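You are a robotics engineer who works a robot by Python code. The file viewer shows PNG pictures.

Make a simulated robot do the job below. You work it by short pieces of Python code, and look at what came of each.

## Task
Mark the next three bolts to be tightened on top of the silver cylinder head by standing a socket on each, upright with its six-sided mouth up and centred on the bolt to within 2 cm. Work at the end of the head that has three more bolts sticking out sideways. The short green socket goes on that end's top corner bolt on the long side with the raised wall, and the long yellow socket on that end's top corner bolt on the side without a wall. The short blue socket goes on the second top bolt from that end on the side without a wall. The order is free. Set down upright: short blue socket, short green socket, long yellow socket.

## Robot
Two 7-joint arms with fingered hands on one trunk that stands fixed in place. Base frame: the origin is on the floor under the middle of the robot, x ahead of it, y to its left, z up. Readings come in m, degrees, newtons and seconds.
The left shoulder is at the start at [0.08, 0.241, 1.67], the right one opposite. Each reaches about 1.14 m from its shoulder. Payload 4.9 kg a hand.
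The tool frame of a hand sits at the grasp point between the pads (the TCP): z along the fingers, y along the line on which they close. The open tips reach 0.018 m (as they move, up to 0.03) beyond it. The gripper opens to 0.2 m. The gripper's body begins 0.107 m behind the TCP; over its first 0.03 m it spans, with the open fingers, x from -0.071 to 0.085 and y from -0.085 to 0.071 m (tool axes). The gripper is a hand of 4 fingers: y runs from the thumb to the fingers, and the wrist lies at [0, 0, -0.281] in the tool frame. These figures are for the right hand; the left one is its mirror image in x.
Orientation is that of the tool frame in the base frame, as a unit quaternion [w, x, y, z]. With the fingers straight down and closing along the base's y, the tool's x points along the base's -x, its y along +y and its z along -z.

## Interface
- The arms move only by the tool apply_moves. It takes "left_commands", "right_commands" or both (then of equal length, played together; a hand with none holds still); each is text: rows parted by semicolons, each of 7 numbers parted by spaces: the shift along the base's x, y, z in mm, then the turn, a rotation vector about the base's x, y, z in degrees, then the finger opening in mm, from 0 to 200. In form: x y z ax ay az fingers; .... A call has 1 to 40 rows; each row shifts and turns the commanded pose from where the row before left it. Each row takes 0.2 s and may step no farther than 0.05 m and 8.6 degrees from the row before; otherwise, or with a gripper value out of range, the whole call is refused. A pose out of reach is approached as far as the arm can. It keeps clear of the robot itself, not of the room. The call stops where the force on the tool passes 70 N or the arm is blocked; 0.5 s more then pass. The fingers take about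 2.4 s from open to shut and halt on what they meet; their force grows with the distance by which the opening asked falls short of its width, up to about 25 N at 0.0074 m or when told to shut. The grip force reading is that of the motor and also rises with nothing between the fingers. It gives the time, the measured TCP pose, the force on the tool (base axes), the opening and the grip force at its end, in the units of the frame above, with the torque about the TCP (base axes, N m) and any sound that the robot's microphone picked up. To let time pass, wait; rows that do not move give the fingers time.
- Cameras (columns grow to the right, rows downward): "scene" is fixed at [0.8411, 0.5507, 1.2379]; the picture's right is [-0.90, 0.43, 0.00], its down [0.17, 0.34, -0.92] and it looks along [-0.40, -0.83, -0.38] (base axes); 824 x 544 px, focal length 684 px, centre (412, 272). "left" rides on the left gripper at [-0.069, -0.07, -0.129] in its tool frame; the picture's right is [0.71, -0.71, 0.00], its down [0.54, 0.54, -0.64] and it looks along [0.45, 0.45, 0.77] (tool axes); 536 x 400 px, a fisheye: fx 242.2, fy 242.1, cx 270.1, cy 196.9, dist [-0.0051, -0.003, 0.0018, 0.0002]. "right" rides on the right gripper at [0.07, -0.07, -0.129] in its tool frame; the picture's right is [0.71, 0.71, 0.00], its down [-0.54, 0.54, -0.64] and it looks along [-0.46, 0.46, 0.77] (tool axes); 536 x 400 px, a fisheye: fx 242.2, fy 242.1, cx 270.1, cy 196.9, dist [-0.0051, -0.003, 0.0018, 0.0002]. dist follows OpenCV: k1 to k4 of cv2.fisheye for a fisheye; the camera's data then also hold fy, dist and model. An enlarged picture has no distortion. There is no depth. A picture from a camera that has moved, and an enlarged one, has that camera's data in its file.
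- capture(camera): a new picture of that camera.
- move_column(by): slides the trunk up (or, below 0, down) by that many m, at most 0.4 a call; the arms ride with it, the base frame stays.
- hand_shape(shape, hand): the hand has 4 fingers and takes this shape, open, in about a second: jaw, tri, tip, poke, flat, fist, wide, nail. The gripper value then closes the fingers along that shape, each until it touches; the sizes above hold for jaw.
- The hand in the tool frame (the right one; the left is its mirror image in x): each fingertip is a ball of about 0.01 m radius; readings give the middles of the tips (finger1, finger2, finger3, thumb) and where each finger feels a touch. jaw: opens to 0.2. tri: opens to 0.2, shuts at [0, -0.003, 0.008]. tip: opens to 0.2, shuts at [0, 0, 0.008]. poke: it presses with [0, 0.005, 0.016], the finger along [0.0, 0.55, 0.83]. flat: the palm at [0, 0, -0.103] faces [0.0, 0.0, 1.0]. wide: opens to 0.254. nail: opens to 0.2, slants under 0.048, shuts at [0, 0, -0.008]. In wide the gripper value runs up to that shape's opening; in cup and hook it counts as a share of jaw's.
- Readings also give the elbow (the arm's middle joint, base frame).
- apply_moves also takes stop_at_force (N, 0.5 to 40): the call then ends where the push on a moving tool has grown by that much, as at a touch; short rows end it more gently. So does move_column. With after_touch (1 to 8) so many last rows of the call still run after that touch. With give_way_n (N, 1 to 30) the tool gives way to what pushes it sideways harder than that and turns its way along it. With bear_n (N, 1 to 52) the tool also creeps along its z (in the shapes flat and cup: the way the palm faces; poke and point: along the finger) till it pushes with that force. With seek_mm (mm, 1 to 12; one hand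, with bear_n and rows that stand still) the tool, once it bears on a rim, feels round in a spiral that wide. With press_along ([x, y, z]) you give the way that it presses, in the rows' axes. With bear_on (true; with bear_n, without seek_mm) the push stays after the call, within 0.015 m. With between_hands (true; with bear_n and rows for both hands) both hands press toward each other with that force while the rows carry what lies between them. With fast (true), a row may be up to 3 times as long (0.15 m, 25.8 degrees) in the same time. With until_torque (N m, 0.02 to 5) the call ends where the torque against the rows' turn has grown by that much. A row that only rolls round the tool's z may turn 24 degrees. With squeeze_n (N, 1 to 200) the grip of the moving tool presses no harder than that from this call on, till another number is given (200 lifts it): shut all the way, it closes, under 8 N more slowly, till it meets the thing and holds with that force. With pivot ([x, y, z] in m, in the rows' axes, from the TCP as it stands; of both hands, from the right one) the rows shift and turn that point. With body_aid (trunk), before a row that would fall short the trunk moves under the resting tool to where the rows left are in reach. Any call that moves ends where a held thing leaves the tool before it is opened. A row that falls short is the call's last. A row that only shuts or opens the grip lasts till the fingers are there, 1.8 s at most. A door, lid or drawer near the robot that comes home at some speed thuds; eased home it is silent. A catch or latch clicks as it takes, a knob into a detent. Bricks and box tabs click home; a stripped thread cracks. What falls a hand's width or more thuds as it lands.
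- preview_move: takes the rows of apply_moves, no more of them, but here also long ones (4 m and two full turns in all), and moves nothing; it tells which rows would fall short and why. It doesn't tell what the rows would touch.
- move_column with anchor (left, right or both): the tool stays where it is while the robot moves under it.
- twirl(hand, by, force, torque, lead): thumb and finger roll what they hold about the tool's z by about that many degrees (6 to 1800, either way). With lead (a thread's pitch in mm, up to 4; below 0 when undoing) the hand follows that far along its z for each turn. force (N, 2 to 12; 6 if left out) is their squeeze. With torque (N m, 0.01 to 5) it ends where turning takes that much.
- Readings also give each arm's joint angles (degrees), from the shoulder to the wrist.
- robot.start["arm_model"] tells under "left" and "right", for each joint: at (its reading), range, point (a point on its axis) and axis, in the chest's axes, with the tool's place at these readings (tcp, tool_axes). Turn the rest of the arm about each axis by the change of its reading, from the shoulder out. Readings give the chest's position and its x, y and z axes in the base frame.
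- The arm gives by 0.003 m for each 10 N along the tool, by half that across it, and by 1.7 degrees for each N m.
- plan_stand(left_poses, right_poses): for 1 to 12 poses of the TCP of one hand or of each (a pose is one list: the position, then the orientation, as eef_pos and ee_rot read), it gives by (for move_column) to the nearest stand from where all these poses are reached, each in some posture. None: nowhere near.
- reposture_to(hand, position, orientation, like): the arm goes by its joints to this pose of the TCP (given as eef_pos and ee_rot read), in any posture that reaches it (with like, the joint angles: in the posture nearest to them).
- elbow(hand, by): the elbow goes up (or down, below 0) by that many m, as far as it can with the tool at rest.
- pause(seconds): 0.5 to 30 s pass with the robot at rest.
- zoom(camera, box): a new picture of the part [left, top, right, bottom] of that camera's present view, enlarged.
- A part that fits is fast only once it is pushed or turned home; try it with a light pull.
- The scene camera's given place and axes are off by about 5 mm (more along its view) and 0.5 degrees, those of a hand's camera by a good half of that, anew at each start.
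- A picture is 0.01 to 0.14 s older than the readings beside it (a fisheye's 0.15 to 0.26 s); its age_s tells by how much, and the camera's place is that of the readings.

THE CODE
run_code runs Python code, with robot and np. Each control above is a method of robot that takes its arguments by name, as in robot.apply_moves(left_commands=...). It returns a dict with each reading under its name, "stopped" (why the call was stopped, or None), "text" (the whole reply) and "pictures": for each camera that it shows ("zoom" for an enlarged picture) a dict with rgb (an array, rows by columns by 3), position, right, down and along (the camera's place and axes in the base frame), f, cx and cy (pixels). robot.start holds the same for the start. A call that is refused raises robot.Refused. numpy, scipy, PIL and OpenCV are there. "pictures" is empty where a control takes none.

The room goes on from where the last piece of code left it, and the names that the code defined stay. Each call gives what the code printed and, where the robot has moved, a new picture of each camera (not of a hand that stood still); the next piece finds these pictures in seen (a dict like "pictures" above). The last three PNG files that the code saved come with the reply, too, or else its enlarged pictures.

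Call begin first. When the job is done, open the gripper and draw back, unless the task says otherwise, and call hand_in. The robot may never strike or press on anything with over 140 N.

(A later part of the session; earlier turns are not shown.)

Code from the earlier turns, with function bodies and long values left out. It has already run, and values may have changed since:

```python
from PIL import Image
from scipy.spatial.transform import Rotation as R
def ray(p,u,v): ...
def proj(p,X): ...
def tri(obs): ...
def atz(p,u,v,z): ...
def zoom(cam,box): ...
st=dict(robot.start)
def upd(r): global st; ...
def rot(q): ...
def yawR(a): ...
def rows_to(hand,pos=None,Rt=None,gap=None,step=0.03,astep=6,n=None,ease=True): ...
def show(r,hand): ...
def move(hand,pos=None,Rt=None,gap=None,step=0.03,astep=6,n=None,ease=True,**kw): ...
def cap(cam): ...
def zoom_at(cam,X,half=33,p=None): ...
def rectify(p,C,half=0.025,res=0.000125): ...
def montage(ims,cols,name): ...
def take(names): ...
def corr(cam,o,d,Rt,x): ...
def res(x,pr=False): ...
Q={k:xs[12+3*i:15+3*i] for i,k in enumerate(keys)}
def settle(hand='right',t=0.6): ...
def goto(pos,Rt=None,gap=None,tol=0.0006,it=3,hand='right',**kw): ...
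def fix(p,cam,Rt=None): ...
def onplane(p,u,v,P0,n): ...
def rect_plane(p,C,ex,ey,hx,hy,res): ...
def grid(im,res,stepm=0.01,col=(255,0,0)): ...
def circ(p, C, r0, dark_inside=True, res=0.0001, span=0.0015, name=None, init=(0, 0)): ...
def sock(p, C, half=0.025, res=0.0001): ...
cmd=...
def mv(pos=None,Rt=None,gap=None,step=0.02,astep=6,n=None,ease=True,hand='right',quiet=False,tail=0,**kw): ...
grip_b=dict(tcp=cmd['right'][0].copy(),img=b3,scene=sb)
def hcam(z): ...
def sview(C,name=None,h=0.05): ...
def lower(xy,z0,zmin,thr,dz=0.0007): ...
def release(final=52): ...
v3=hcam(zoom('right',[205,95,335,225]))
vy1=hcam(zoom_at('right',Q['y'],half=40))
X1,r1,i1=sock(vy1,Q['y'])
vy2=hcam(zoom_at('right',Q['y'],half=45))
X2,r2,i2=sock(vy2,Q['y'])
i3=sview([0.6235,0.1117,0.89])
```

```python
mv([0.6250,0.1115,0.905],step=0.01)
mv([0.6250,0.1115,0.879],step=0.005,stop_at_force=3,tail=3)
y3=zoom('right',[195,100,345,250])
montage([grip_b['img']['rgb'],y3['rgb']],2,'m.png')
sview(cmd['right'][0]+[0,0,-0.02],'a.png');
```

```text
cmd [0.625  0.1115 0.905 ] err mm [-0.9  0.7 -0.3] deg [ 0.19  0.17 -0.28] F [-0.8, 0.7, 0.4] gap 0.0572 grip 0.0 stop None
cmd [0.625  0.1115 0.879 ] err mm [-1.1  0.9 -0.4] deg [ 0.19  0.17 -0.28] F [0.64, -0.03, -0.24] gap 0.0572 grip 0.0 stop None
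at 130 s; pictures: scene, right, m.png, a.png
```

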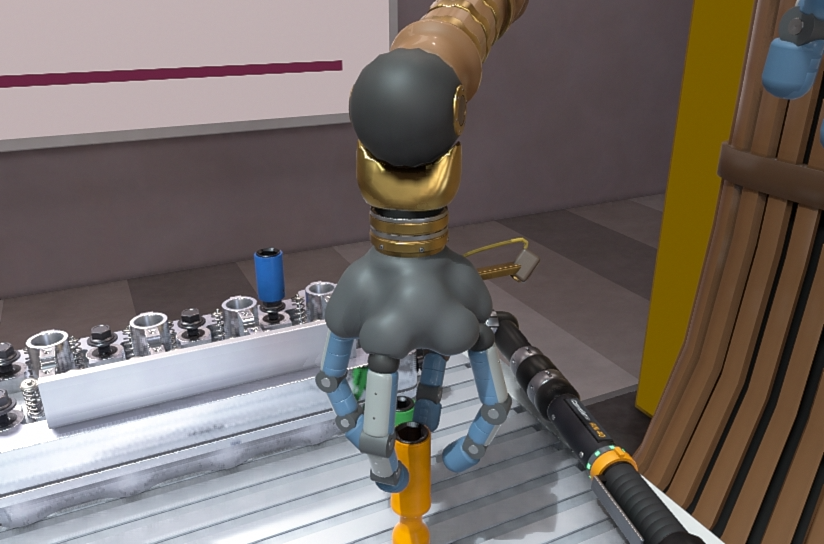

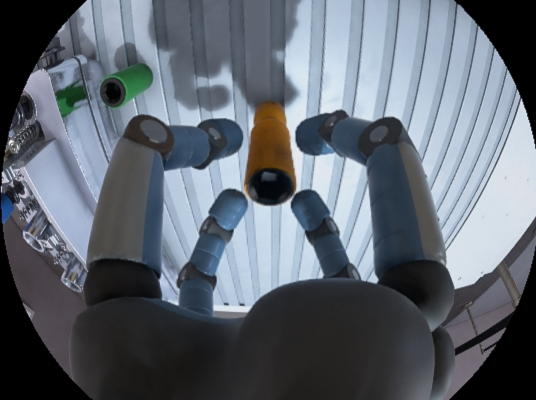

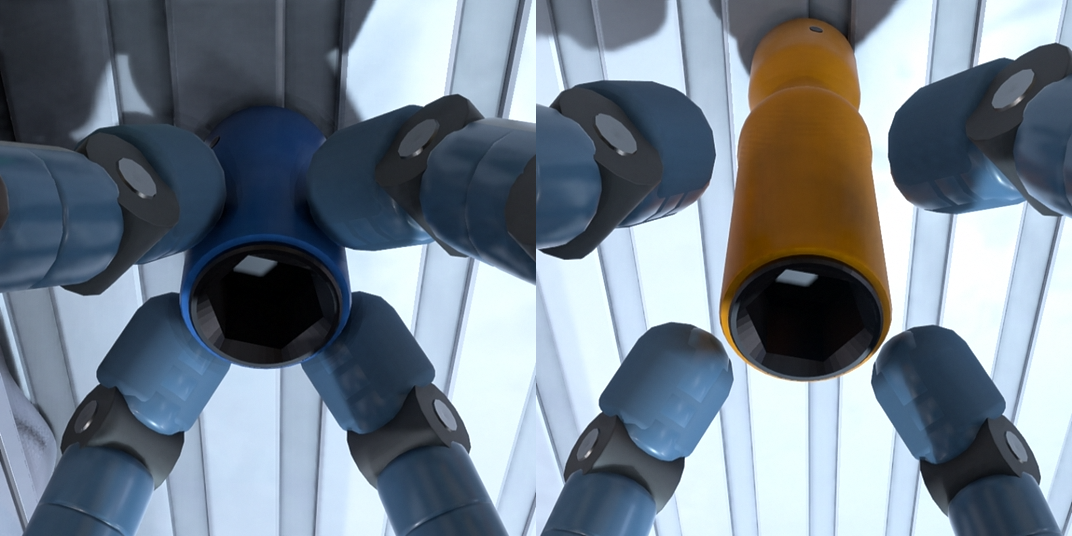

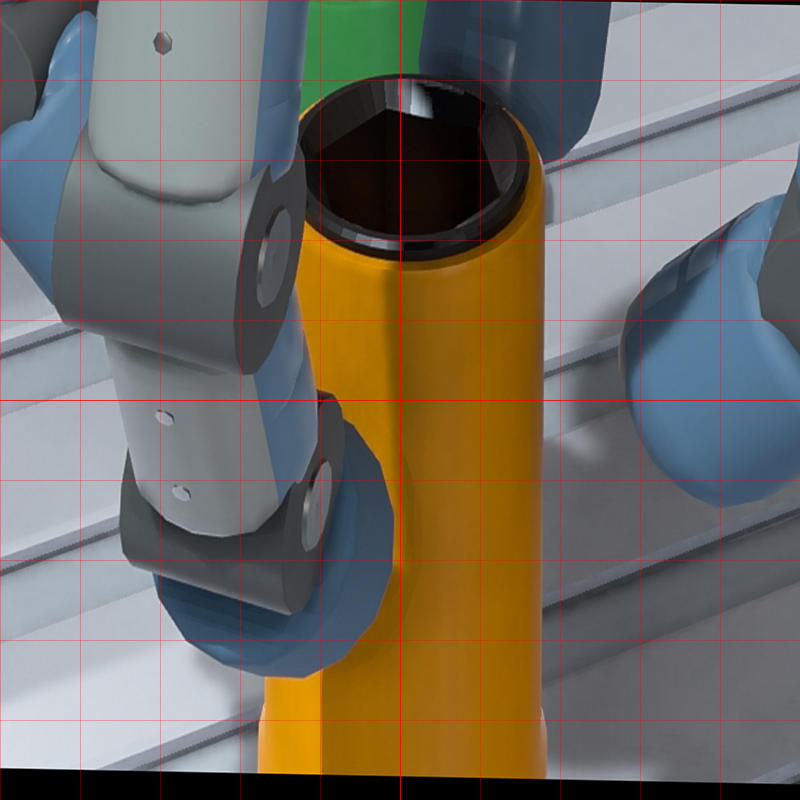

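```python
mv([0.6255,0.1123,0.870],step=0.005,tail=1)
mv(gap=41,n=1,tail=1,squeeze_n=5)
r=mv(gap=0,n=1,tail=3,squeeze_n=5)
print(st['right_fingertips'])
y4=zoom('right',[195,80,345,230])
iy=sview(cmd['right'][0]+[0,0,-0.02],'a.png');Image.fromarray(y4['rgb']).save('b.png')
```

```text
cmd [0.6255 0.1123 0.87  ] err mm [-0.8  0.3 -0.8] deg [ 0.19  0.17 -0.28] F [-0.1, -0.7, 0.6] gap 0.0572 grip 0.2 stop None
cmd [0.6255 0.1123 0.87  ] err mm [-0.7  0.4 -0.8] deg [ 0.19  0.17 -0.28] F [0.07, 0.19, 0.1] gap 0.0408 grip 0.1 stop None
cmd [0.6255 0.1123 0.87  ] err mm [-1.2  0.2 -1. ] deg [ 0.19  0.17 -0.28] F [0.22, 0.17, 0.11] gap 0.0334 grip 4.9 stop None
    ['right_touch: [[0.0171, 0.0008, 0.0083], [0.0011, 0.0183, 0.0077], [-0.0186, -0.001, 0.0072], [-0.0011, -0.0171, 0.0071]]']
[[0.025, 0.0003, 0.0083], [0.0, 0.0254, 0.0066], [-0.0253, 0.0004, 0.0081], [0.0005, -0.0259, 0.0063]]
at 134 s; pictures: scene, right, a.png, b.png
```

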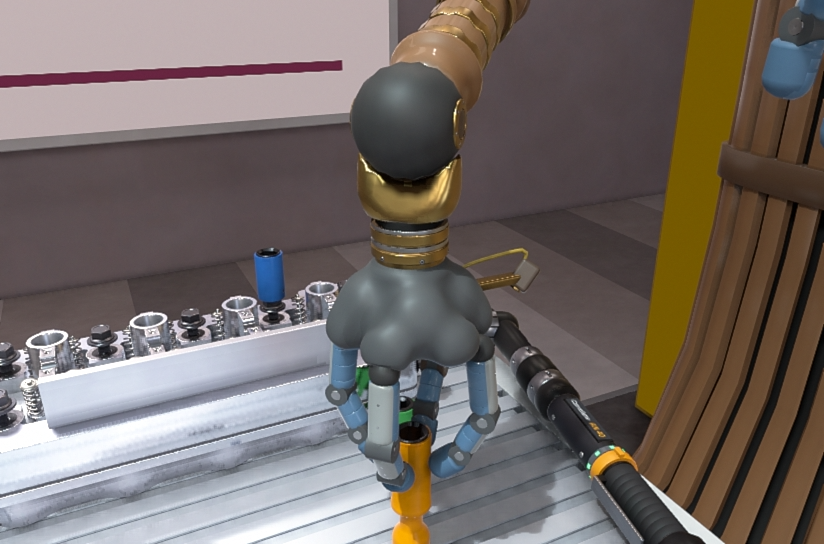

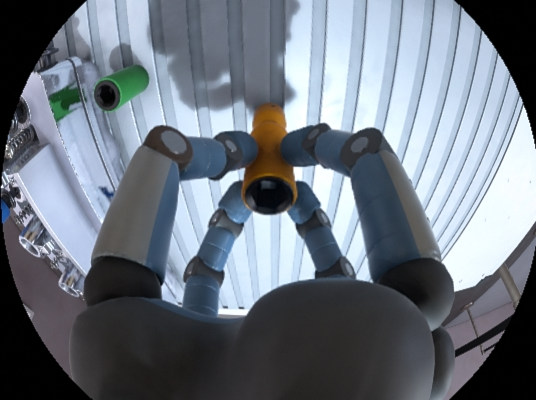

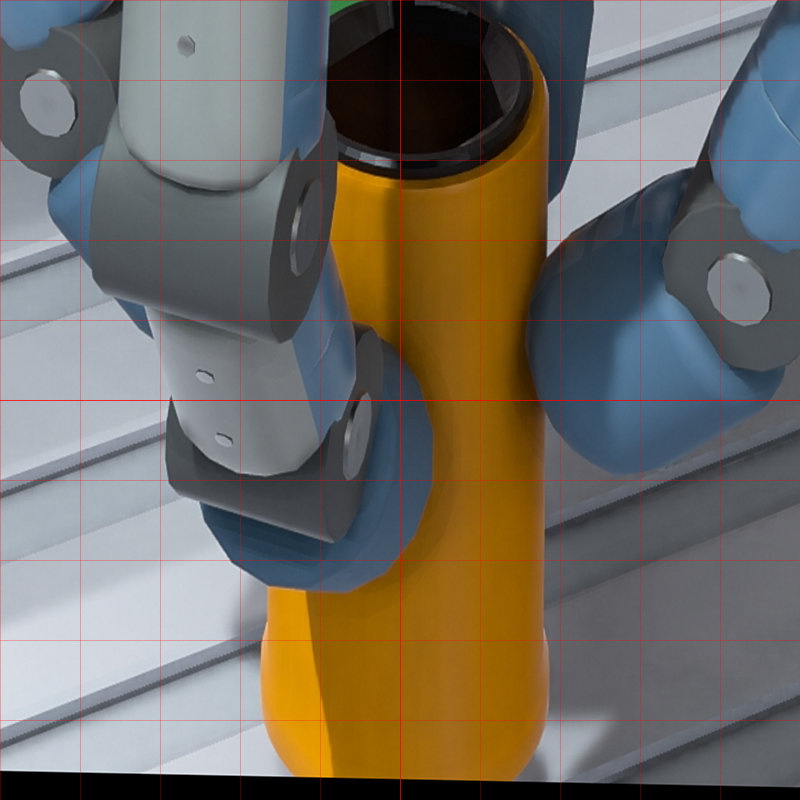

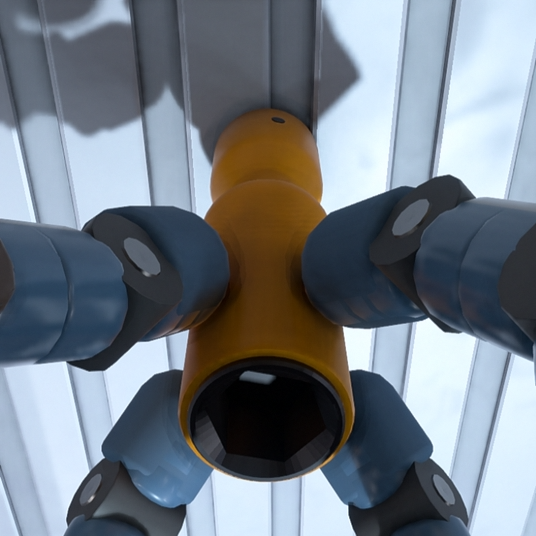

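```python
mv(gap=0,n=1,tail=3,squeeze_n=15)
y5=zoom('right',[195,80,345,230])
mv([0.6255,0.1123,0.885],step=0.004,tail=3)
print(st['right_fingertips'],st['right_moment'])
mv([0.6255,0.1123,1.085],step=0.012,tail=3)
y6=zoom('right',[195,80,345,230])
montage([y4['rgb'],y5['rgb'],y6['rgb']],3,'m.png')
def sview2(C,h=0.08,half=90,name=None):
    C=np.array(C,float);s=fix(zoom_at('scene',C,half=half),'scene');d=C-s['position'];d[2]=0;d/=np.linalg.norm(d)
    im=grid(rect_plane(s,C,[d[1],-d[0],0],[0,0,1],0.05,h,h/500),h/500)
    if name:Image.fromarray(im).save(name)
    return im
sview2(cmd['right'][0]+[0,0,-0.05],half=110,name='a.png');
```

```text
cmd [0.6255 0.1123 0.87  ] err mm [-1.3  0.2 -1.3] deg [ 0.19  0.17 -0.28] F [0.26, 0.24, 0.05] gap 0.0327 grip 15.5 stop None
    ['right_touch: [[0.0171, 0.0002, 0.0068], [0.0002, 0.0175, 0.0065], [-0.0184, -0.0006, 0.0075], [-0.0006, -0.0178, 0.0068]]']
cmd [0.6255 0.1123 0.885 ] err mm [-1.7  0.9  0.8] deg [ 0.19  0.17 -0.28] F [-0.25, -0.03, -3.35] gap 0.0327 grip 15.1 stop None
    ['right_touch: [[0.0161, 0.0002, 0.0072], [0.0005, 0.0172, 0.0067], [-0.0184, -0.0008, 0.0079], [-0.001, -0.0177, 0.0077]]']
[[0.0249, -0.0008, 0.0067], [0.0005, 0.0236, 0.0072], [-0.0251, 0.0007, 0.0081], [-0.0004, -0.0237, 0.0074]] [0.0, 0.03, -0.03]
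cmd [0.6255 0.1123 1.085 ] err mm [-1.3  0.8  1.6] deg [ 0.19  0.17 -0.28] F [-0.23, 0.2, -3.16] gap 0.0326 grip 14.7 stop None
    ['right_touch: [[0.0172, 0.0004, 0.0078], [-0.0003, 0.017, 0.0078], [-0.0177, -0.0006, 0.008], [-0.0006, -0.018, 0.0068]]']
at 141 s; pictures: scene, right, m.png, a.png
```

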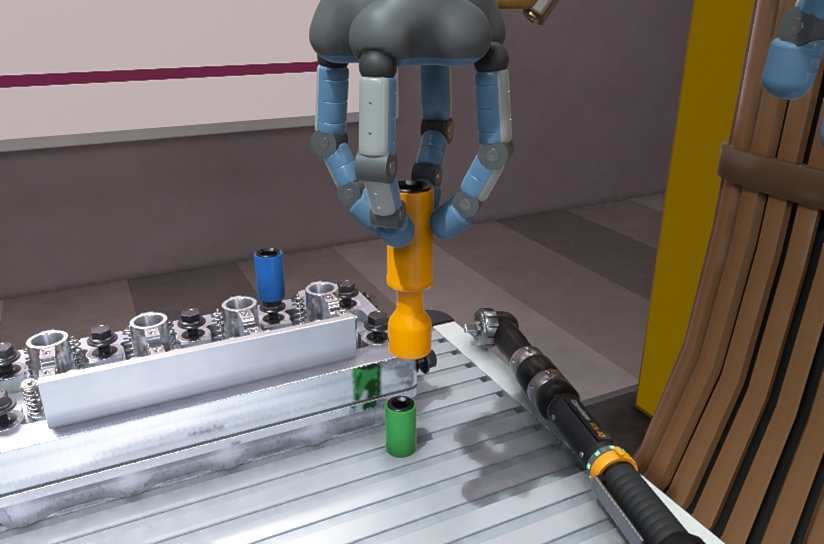

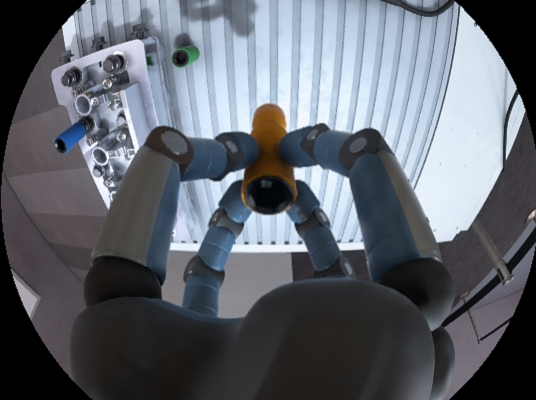

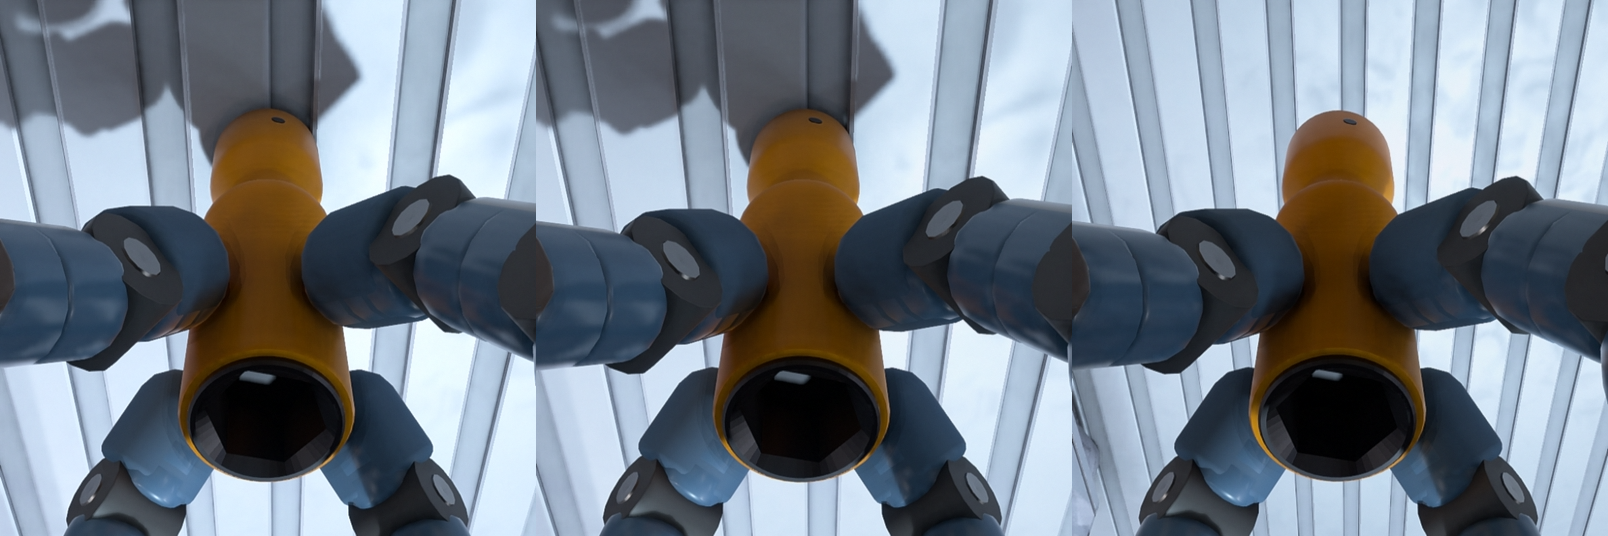

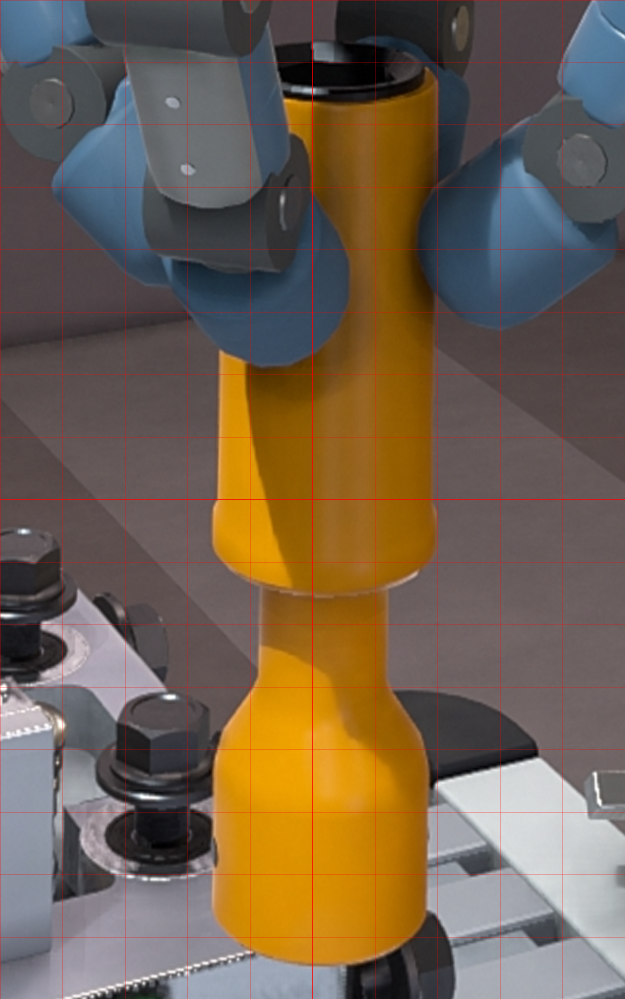

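```python
mv([0.5485,-0.2498,1.085],step=0.018,tail=3)
CY=np.array([0.5485,-0.2498,0.8716])
v1=hcam(zoom_at('right',CY,half=36));i1=grid(rectify(v1,CY,0.025,0.0001),0.0001,0.005)
mv(Rt=yawR(-135),tail=3,astep=6)
v2=hcam(zoom_at('right',CY,half=36));i2=grid(rectify(v2,CY,0.025,0.0001),0.0001,0.005)
y7=zoom('right',[195,80,345,230])
montage([i1,i2,y6['rgb'],y7['rgb']],2,'m.png')
```

```text
cmd [ 0.5485 -0.2498  1.085 ] err mm [-1.8  0.4  1.9] deg [ 0.19  0.17 -0.28] F [0.25, 0.17, -3.42] gap 0.0333 grip 14.5 stop None
    ['right_touch: [[0.0176, 0.0004, 0.0078], [0.0002, 0.0181, 0.0066], [-0.0178, -0.0002, 0.0072], [-0.0011, -0.0171, 0.0068]]']
cmd [ 0.5485 -0.2498  1.085 ] err mm [-1.2  2.2  1.3] deg [ 0.09 -0.21 -0.08] F [0.29, -0.24, -3.41] gap 0.0333 grip 14.5 stop None
    ['right_touch: [[0.0179, 0.0002, 0.0071], [0.0002, 0.0181, 0.008], [-0.0182, -0.0008, 0.0077], [-0.001, -0.0171, 0.0064]]']
at 151 s; pictures: scene, right, m.png
```

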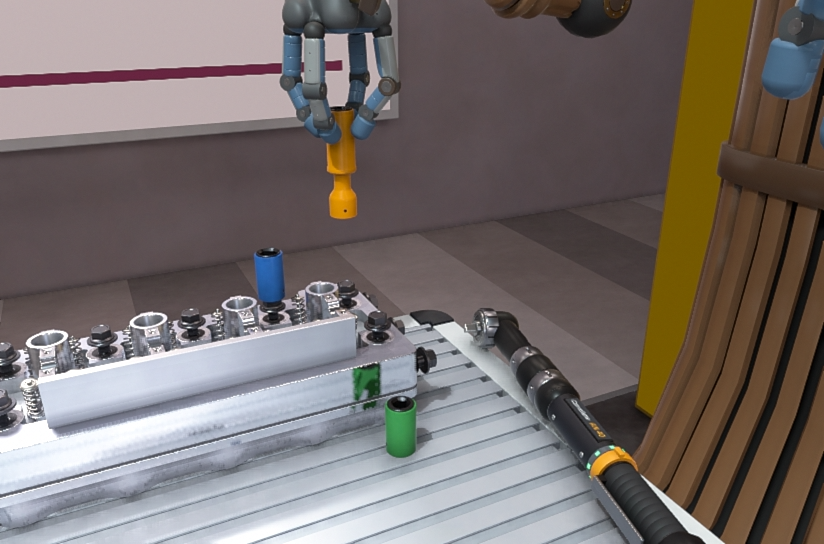

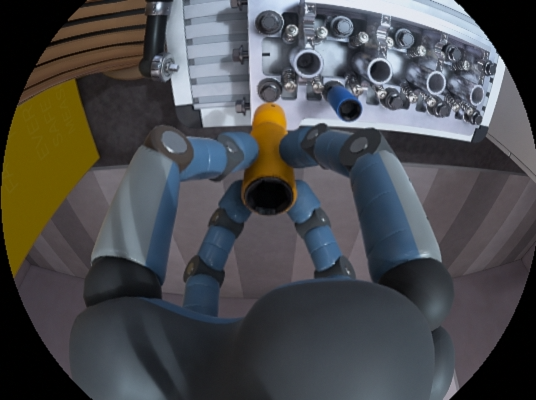

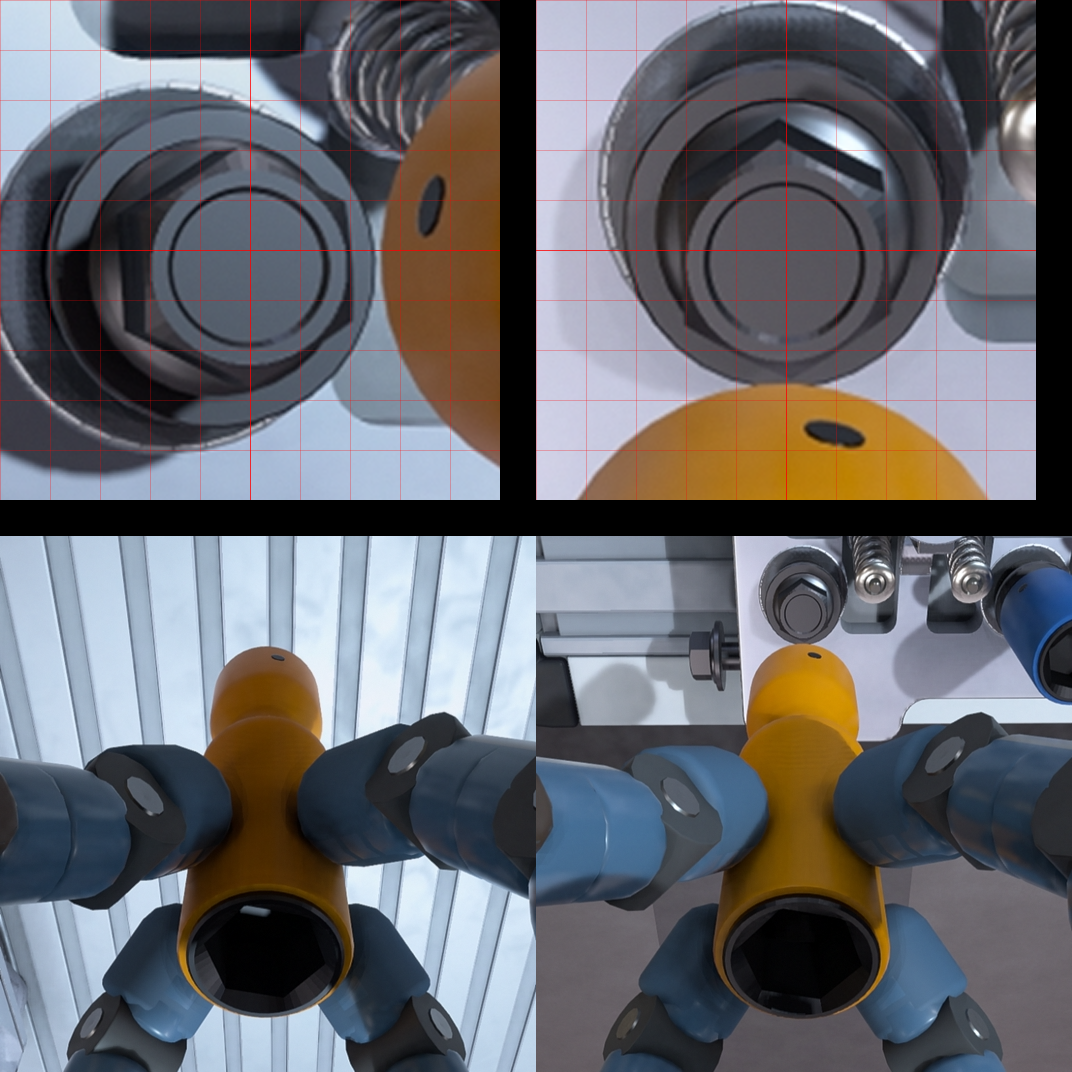

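```python
mv([0.5485,-0.2508,1.015],step=0.01,tail=3)
v2=hcam(zoom_at('right',CY,half=36));i2=grid(rectify(v2,CY,0.025,0.0001),0.0001,0.005)
s_a=sview2([0.5485,-0.25,0.945],half=85)
mv(Rt=yawR(-45),tail=4,astep=6)
v1=hcam(zoom_at('right',CY,half=36));i1=grid(rectify(v1,CY,0.025,0.0001),0.0001,0.005)
s_b=sview2([0.5485,-0.25,0.945],half=85)
montage([i1,i2],2,'m.png');montage([s_a,s_b],2,'a.png')
```

```text
cmd [ 0.5485 -0.2508  1.015 ] err mm [-3.2  1.8  1. ] deg [ 0.09 -0.21  0.03] F [-0.03, 0.19, -3.53] gap 0.0333 grip 14.6 stop None
    ['right_touch: [[0.0168, 0.0007, 0.0066], [0.0017, 0.0171, 0.007], [-0.0181, -0.0012, 0.0069], [-0.0012, -0.0178, 0.007]]']
cmd [ 0.5485 -0.2508  1.015 ] err mm [-1.7  2.   0.3] deg [ 0.15  0.06 -0.03] F [0.15, -0.43, -3.31] gap 0.0332 grip 15.5 stop None
    ['right_touch: [[0.017, 0.0003, 0.006], [-0.0004, 0.0171, 0.007], [-0.0172, -0.0009, 0.0071], [-0.0008, -0.0171, 0.0074]]']
at 158 s; pictures: scene, right, m.png, a.png
```

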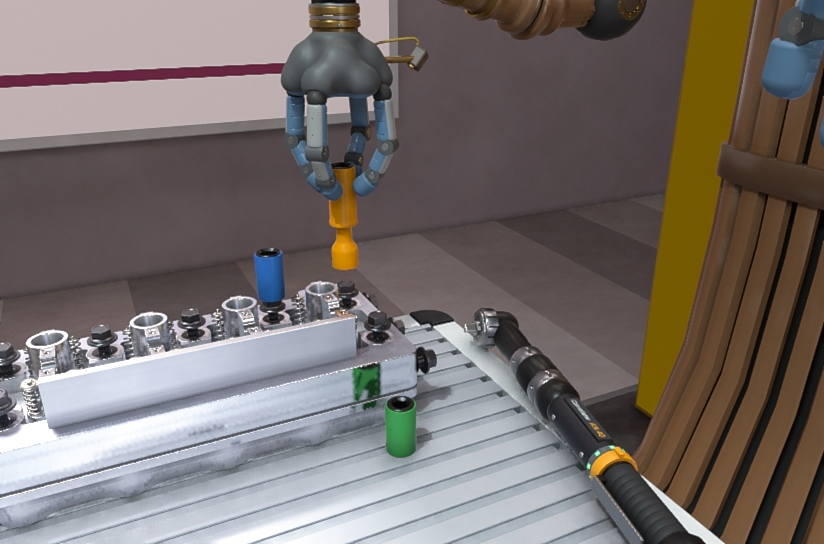

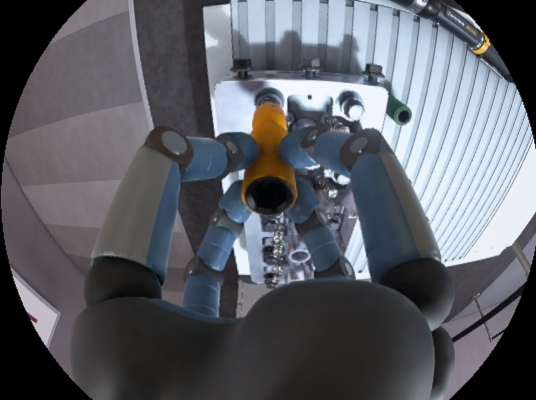

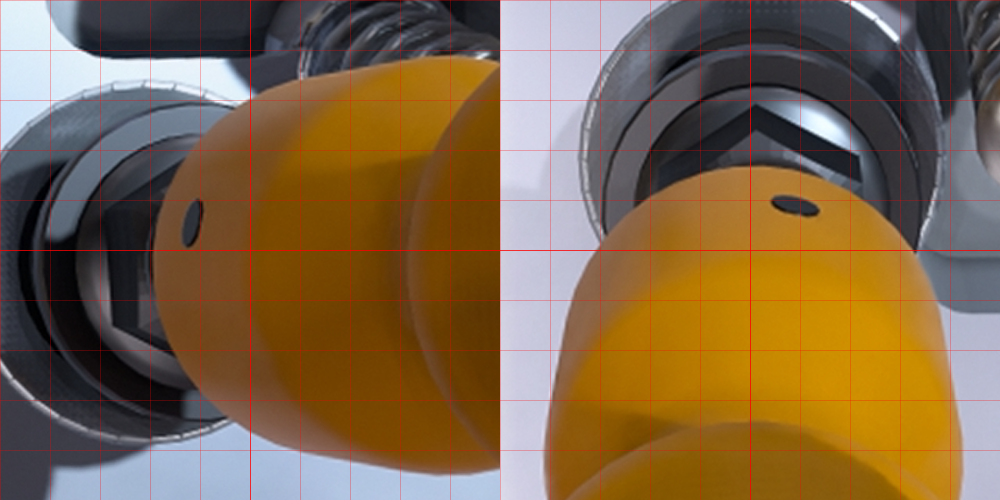

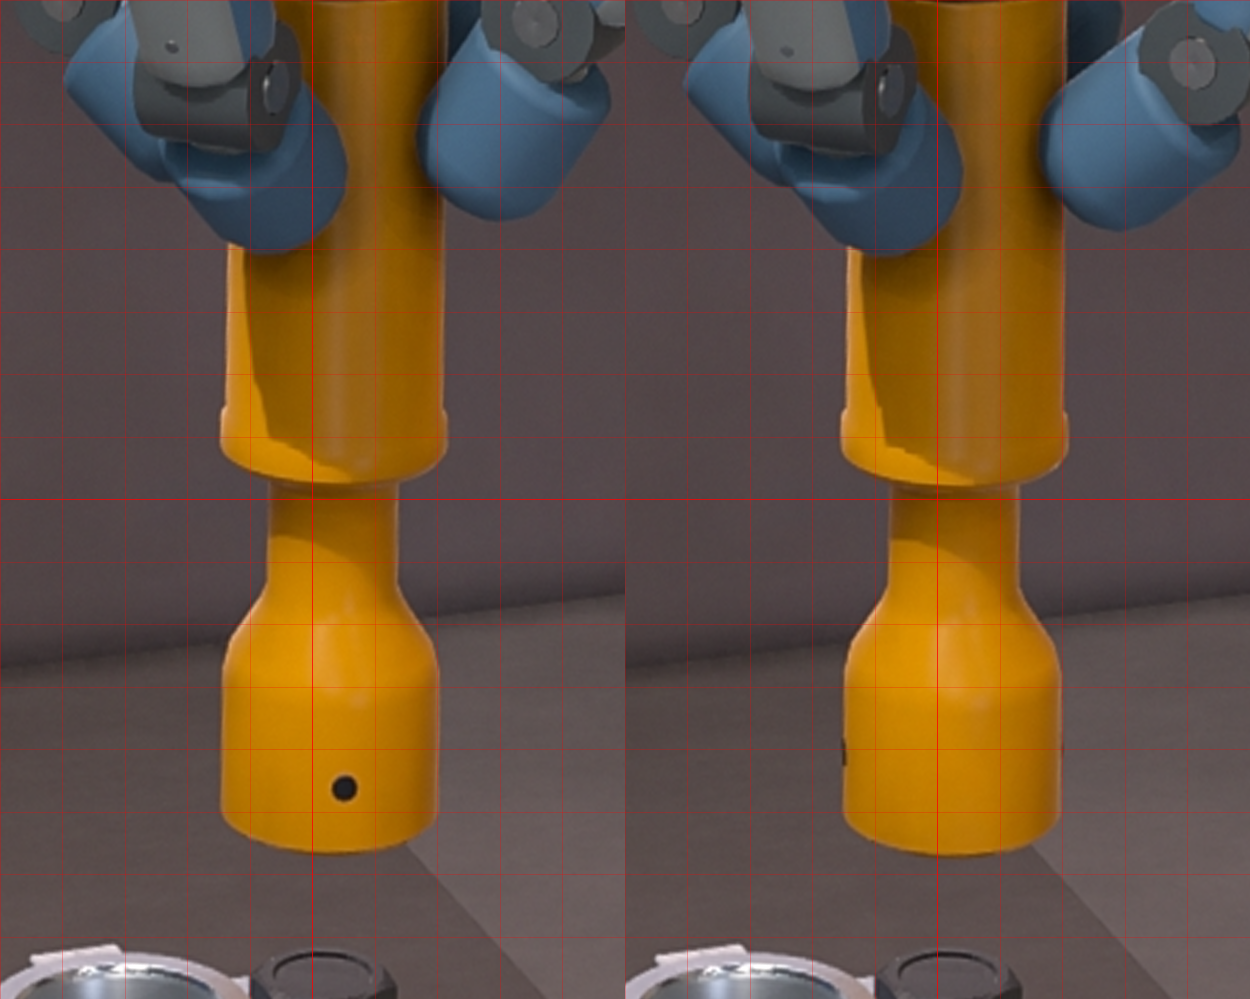

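```python
def lower(xy,z0,zmin,thr,dz=0.0007):
    mv([*xy,z0],step=0.003,tail=3)
    z=z0
    while z>zmin:
        F=st['right_mean force'][2]
        if F>thr:break
        z-=dz;p0,R0=cmd['right']
        r=upd(robot.apply_moves(right_commands=';'.join(['0 0 %.3f 0 0 0 0'%(-dz*1000)]+['0 0 0 0 0 0 0']*3)))
        cmd['right'][0]=np.array([*xy,z]);print(round(z,4),st['right_mean force'],st['right_moment'],r['stopped'])
lower([0.5489,-0.2507],0.995,0.985,-0.3)
print(st['right_fingertips'],st['right_touch'])
sview2([0.5485,-0.25,0.93],half=85,name='a.png')
v1=hcam(zoom_at('right',CY,half=36));Image.fromarray(grid(rectify(v1,CY,0.025,0.0001),0.0001,0.005)).save('b.png')
```

```text
cmd [ 0.5489 -0.2507  0.995 ] err mm [-2.   1.7 -0.3] deg [ 0.09  0.21 -0.03] F [-0.36, -0.11, -3.3] gap 0.0332 grip 15.0 stop None
    ['right_touch: [[0.0169, 0.0, 0.0069], [-0.0003, 0.0185, 0.0072], [-0.0176, -0.001, 0.006], [-0.0012, -0.017, 0.0074]]']
0.9943 [0.22, -0.13, -3.09] [-0.02, -0.04, 0.01] None
0.9936 [0.13, 0.18, -3.51] [0.02, 0.02, -0.01] None
0.9929 [0.1, -0.02, -2.92] [0.01, 0.0, 0.0] None
0.9922 [-0.04, 0.36, -3.36] [0.01, 0.0, -0.05] None
0.9915 [-0.22, -0.09, -3.28] [0.01, -0.01, -0.02] None
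0.9908 [0.2, -0.18, -3.14] [-0.01, -0.02, 0.03] None
0.9901 [0.28, -0.35, -3.29] [0.03, -0.03, -0.04] None
0.9894 [0.16, -0.05, -3.51] [-0.01, 0.01, -0.01] None
0.9887 [-0.04, -0.48, -0.19] [-0.02, 0.01, 0.02] None
[[0.0238, -0.0012, 0.0064], [0.0005, 0.0236, 0.0072], [-0.0243, -0.0005, 0.007], [-0.0004, -0.0237, 0.0074]] [[0.0172, 0.0002, 0.0063], [0.001, 0.0172, 0.0068], [-0.0182, -0.0006, 0.007], [-0.0004, -0.0168, 0.0066]]
at 169 s; pictures: scene, right, a.png, b.png
```

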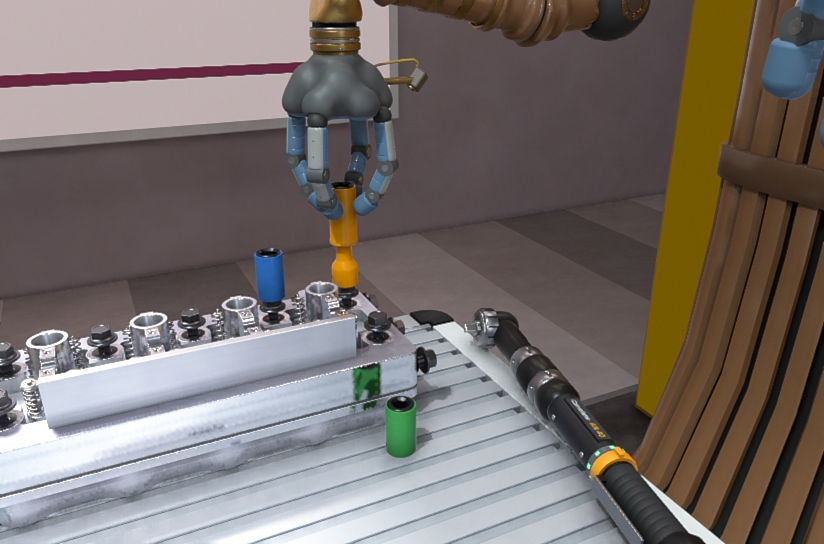

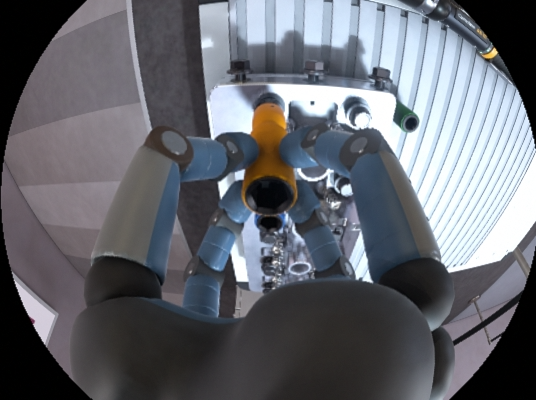

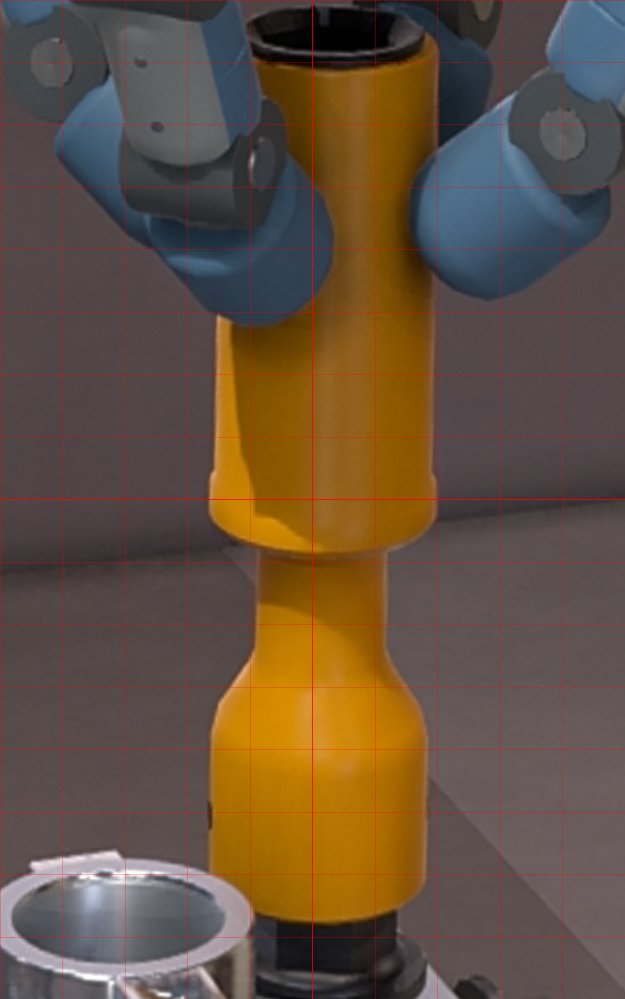

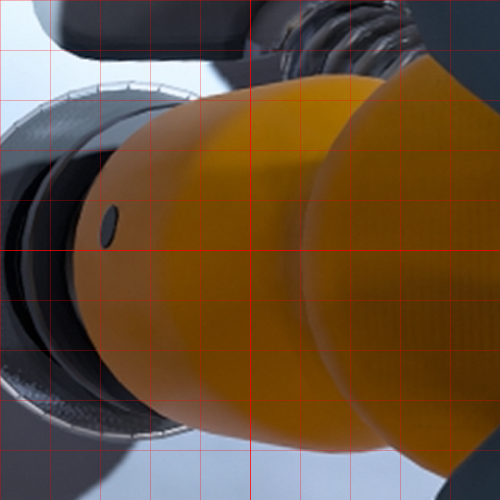

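```python
mv(gap=0,n=1,tail=3,squeeze_n=7)
mv(gap=0,n=1,tail=3,squeeze_n=3)
for g in (37,41,46,56):
    mv(gap=g,n=1,tail=2)
settle(t=1.5)
sview2([0.5485,-0.25,0.935],half=85,name='a.png')
y8=zoom('right',[195,80,345,230]);Image.fromarray(y8['rgb']).save('b.png')
```

```text
cmd [ 0.5489 -0.2507  0.9887] err mm [-1.3  1.6  1.3] deg [ 0.09  0.21 -0.03] F [0.06, -0.48, 0.57] gap 0.0333 grip 7.1 stop None
    ['right_touch: [[0.0163, 0.0012, 0.0071], [-0.0001, 0.0182, 0.0068], [-0.0179, -0.0013, 0.0077], [0.0, -0.0164, 0.0069]]']
cmd [ 0.5489 -0.2507  0.9887] err mm [-1.9  2.4  1.5] deg [ 0.09  0.21 -0.03] F [0.12, -0.53, 1.25] gap 0.0334 grip 3.3 stop None
    ['right_touch: [[0.0168, 0.0004, 0.008], [0.0009, 0.0178, 0.0079], [-0.0177, -0.0009, 0.008], [-0.0012, -0.017, 0.008]]']
cmd [ 0.5489 -0.2507  0.9887] err mm [0.1 2.7 2.9] deg [ 0.19  0.17 -0.03] F [0.43, -0.19, -0.99] gap 0.0362 grip 0.1 stop None
cmd [ 0.5489 -0.2507  0.9887] err mm [-1.   2.9  1.7] deg [ 0.19  0.17 -0.03] F [0.08, -0.18, -0.25] gap 0.0414 grip 0.2 stop None
cmd [ 0.5489 -0.2507  0.9887] err mm [-1.1  3.   1.7] deg [ 0.19  0.17 -0.03] F [-0.13, -0.04, -0.13] gap 0.047 grip 0.2 stop None
cmd [ 0.5489 -0.2507  0.9887] err mm [-1.1  3.   1.7] deg [ 0.19  0.17 -0.03] F [-0.1, -0.07, 0.19] gap 0.0566 grip 0.0 stop None
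at 177 s; pictures: scene, right, a.png, b.png
```

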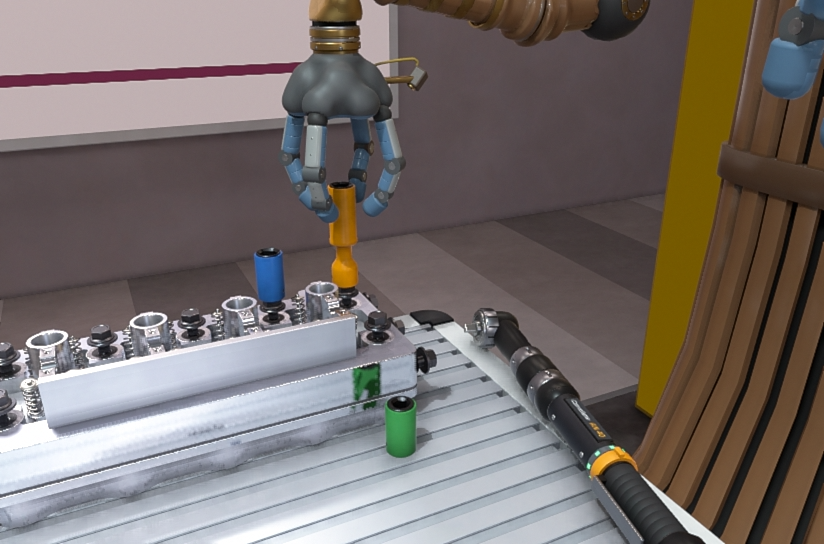

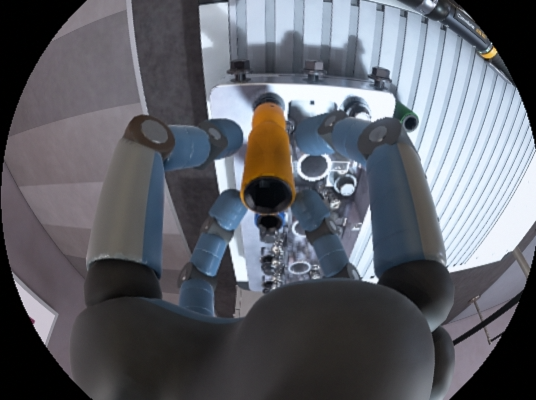

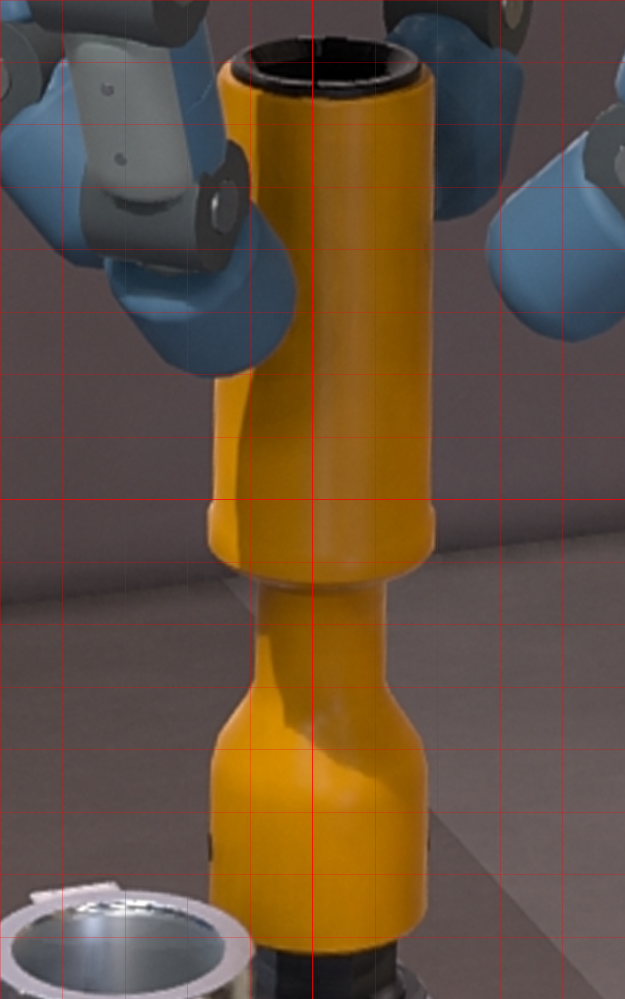

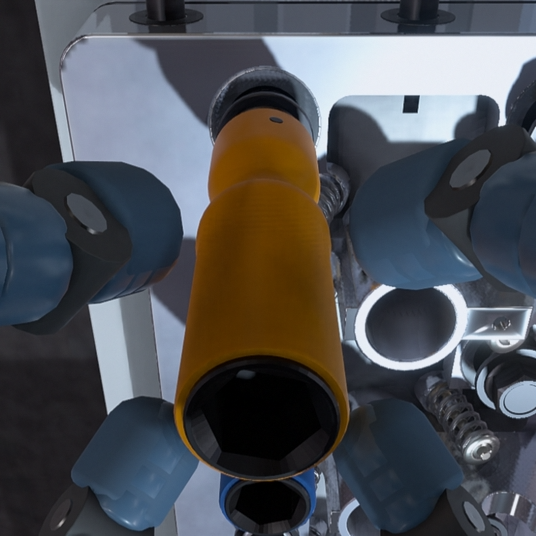

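```python
mv(gap=66,n=1,tail=1)
mv([0.5489,-0.2507,1.04],step=0.006)
mv([0.5489,-0.2507,1.075],step=0.012)
mv([0.568,-0.035,1.075],step=0.025)
mv([0.568,-0.035,0.935],step=0.02,tail=3)
Cg=np.array([0.568,-0.035,0.812])
vg1=hcam(zoom_at('right',Cg,half=36));X1,r1,i1=sock(vg1,Cg);print(X1,r1)
mv(Rt=yawR(-135),tail=3,astep=7)
vg2=hcam(zoom_at('right',Cg,half=36));X2,r2,i2=sock(vg2,Cg);print(X2,r2)
mv(Rt=yawR(-45),tail=3,astep=7)
montage([i1,i2],2,'m.png')
print(robot.preview_move(right_commands='0 0 0 -20 0 0 48;0 0 -135 0 0 0 48;0 45 10 0 0 0 48')['text'])
print(st['right_joint angles'])
```

```text
cmd [ 0.5489 -0.2507  0.9887] err mm [-1.1  3.   1.7] deg [ 0.19  0.17 -0.03] F [0.11, 0.26, -0.05] gap 0.0664 grip 0.0 stop None
cmd [ 0.5489 -0.2507  1.04  ] err mm [-0.9  2.  -0.7] deg [ 0.19  0.17 -0.03] F [0.5, 0.0, 0.2] gap 0.0664 grip 0.0 stop None
cmd [ 0.5489 -0.2507  1.075 ] err mm [-1.4  1.5 -0.2] deg [-0.02  0.26 -0.03] F [0.0, 0.3, 0.5] gap 0.0664 grip 0.1 stop None
cmd [ 0.568 -0.035  1.075] err mm [-1.   0.7  0.1] deg [-0.02  0.26 -0.03] F [0.1, -0.1, -0.2] gap 0.0664 grip 0.0 stop None
cmd [ 0.568 -0.035  0.935] err mm [-1.7  2.   0.5] deg [-0.02  0.26 -0.03] F [0.05, -0.13, -0.21] gap 0.0664 grip 0.0 stop None
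[ 0.56716838 -0.0363137   0.812     ] 0.015288266486520196
cmd [ 0.568 -0.035  0.935] err mm [-1.2  2.2  0.8] deg [ 0.04 -0.11 -0.08] F [-0.16, -0.03, 0.0] gap 0.0664 grip 0.1 stop None
[ 0.56852004 -0.03581051  0.812     ] 0.015251968002933462
cmd [ 0.568 -0.035  0.935] err mm [-1.4  2.2  0.9] deg [ 0.19  0.17 -0.03] F [-0.12, 0.03, 0.1] gap 0.0664 grip 0.1 stop None
every row is in reach
right fingertips at the last pose, as now bent (base frame): [[0.536, 0.038, 0.793], [0.597, 0.038, 0.793], [0.596, -0.019, 0.813], [0.536, -0.019, 0.813]]
[24.4, 14.8, -59.4, 84.6, 12.9, -92.0, -10.3]
at 195 s; pictures: scene, right, m.png
```

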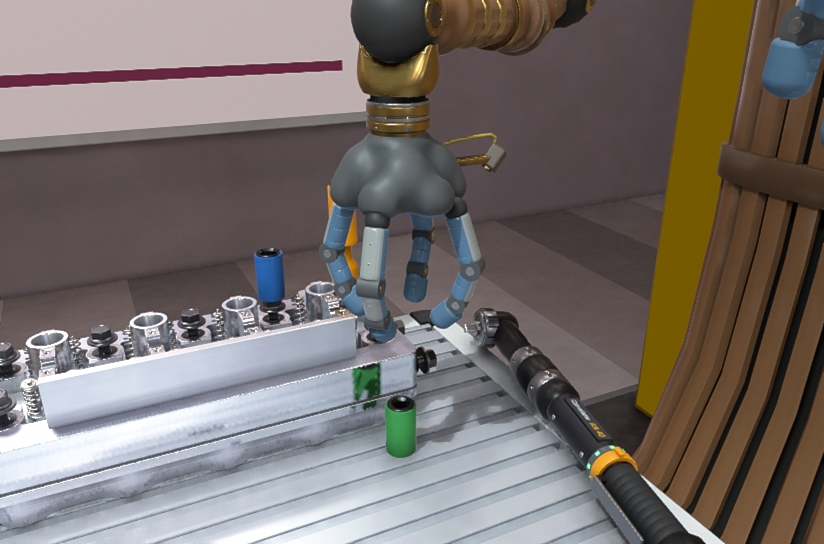

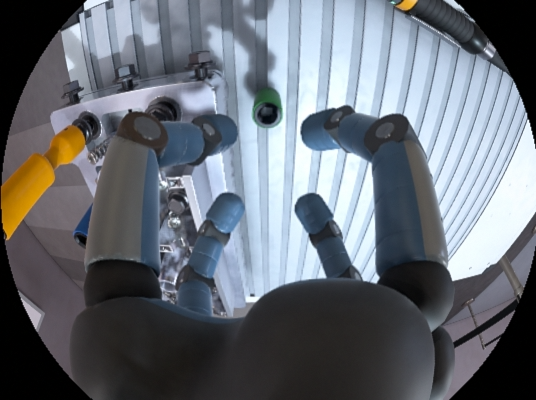

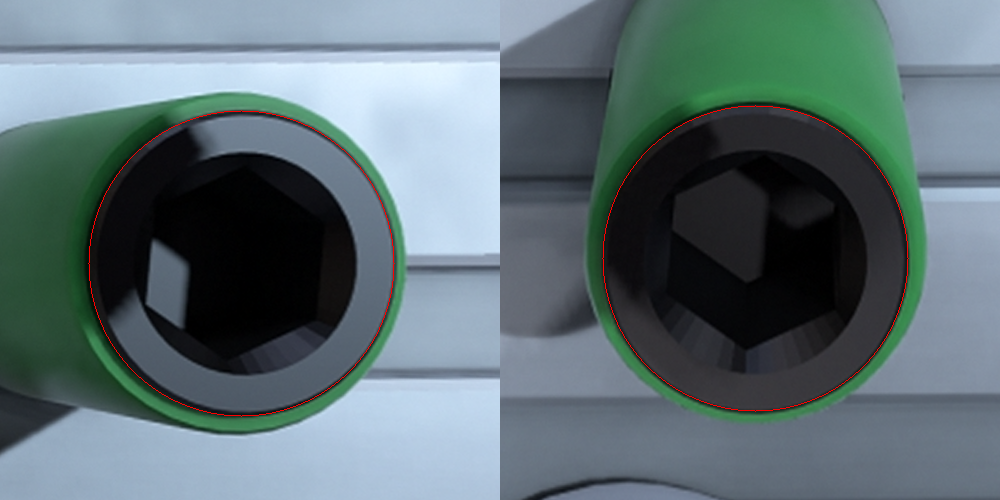

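```python
RT=R.from_euler('x',-20,degrees=True)*yawR(-45)
mv([0.5685,-0.0338,0.93],RT,gap=50,astep=4,tail=1)
mv([0.5685,-0.0338,0.85],step=0.012,tail=2)
print(st['right_joint angles'])
g1=zoom('right',[150,70,350,270]);Image.fromarray(g1['rgb']).save('b.png')
Image.fromarray(zoom('scene',[310,310,520,470])['rgb']).save('a.png')
```

```text
cmd [ 0.5685 -0.0338  0.93  ] err mm [-1.7  2.8  0.8] deg [ 0.05 -0.04 -0.41] F [0.2, -0.3, -0.7] gap 0.0483 grip 0.1 stop None
cmd [ 0.5685 -0.0338  0.85  ] err mm [-2.4  1.4  0.6] deg [ 0.05 -0.04 -0.41] F [0.42, -0.09, 0.01] gap 0.0483 grip 0.0 stop None
[1.7, 25.8, -59.6, 57.5, 10.0, -87.6, 5.5]
at 199 s; pictures: scene, right, b.png, a.png
```

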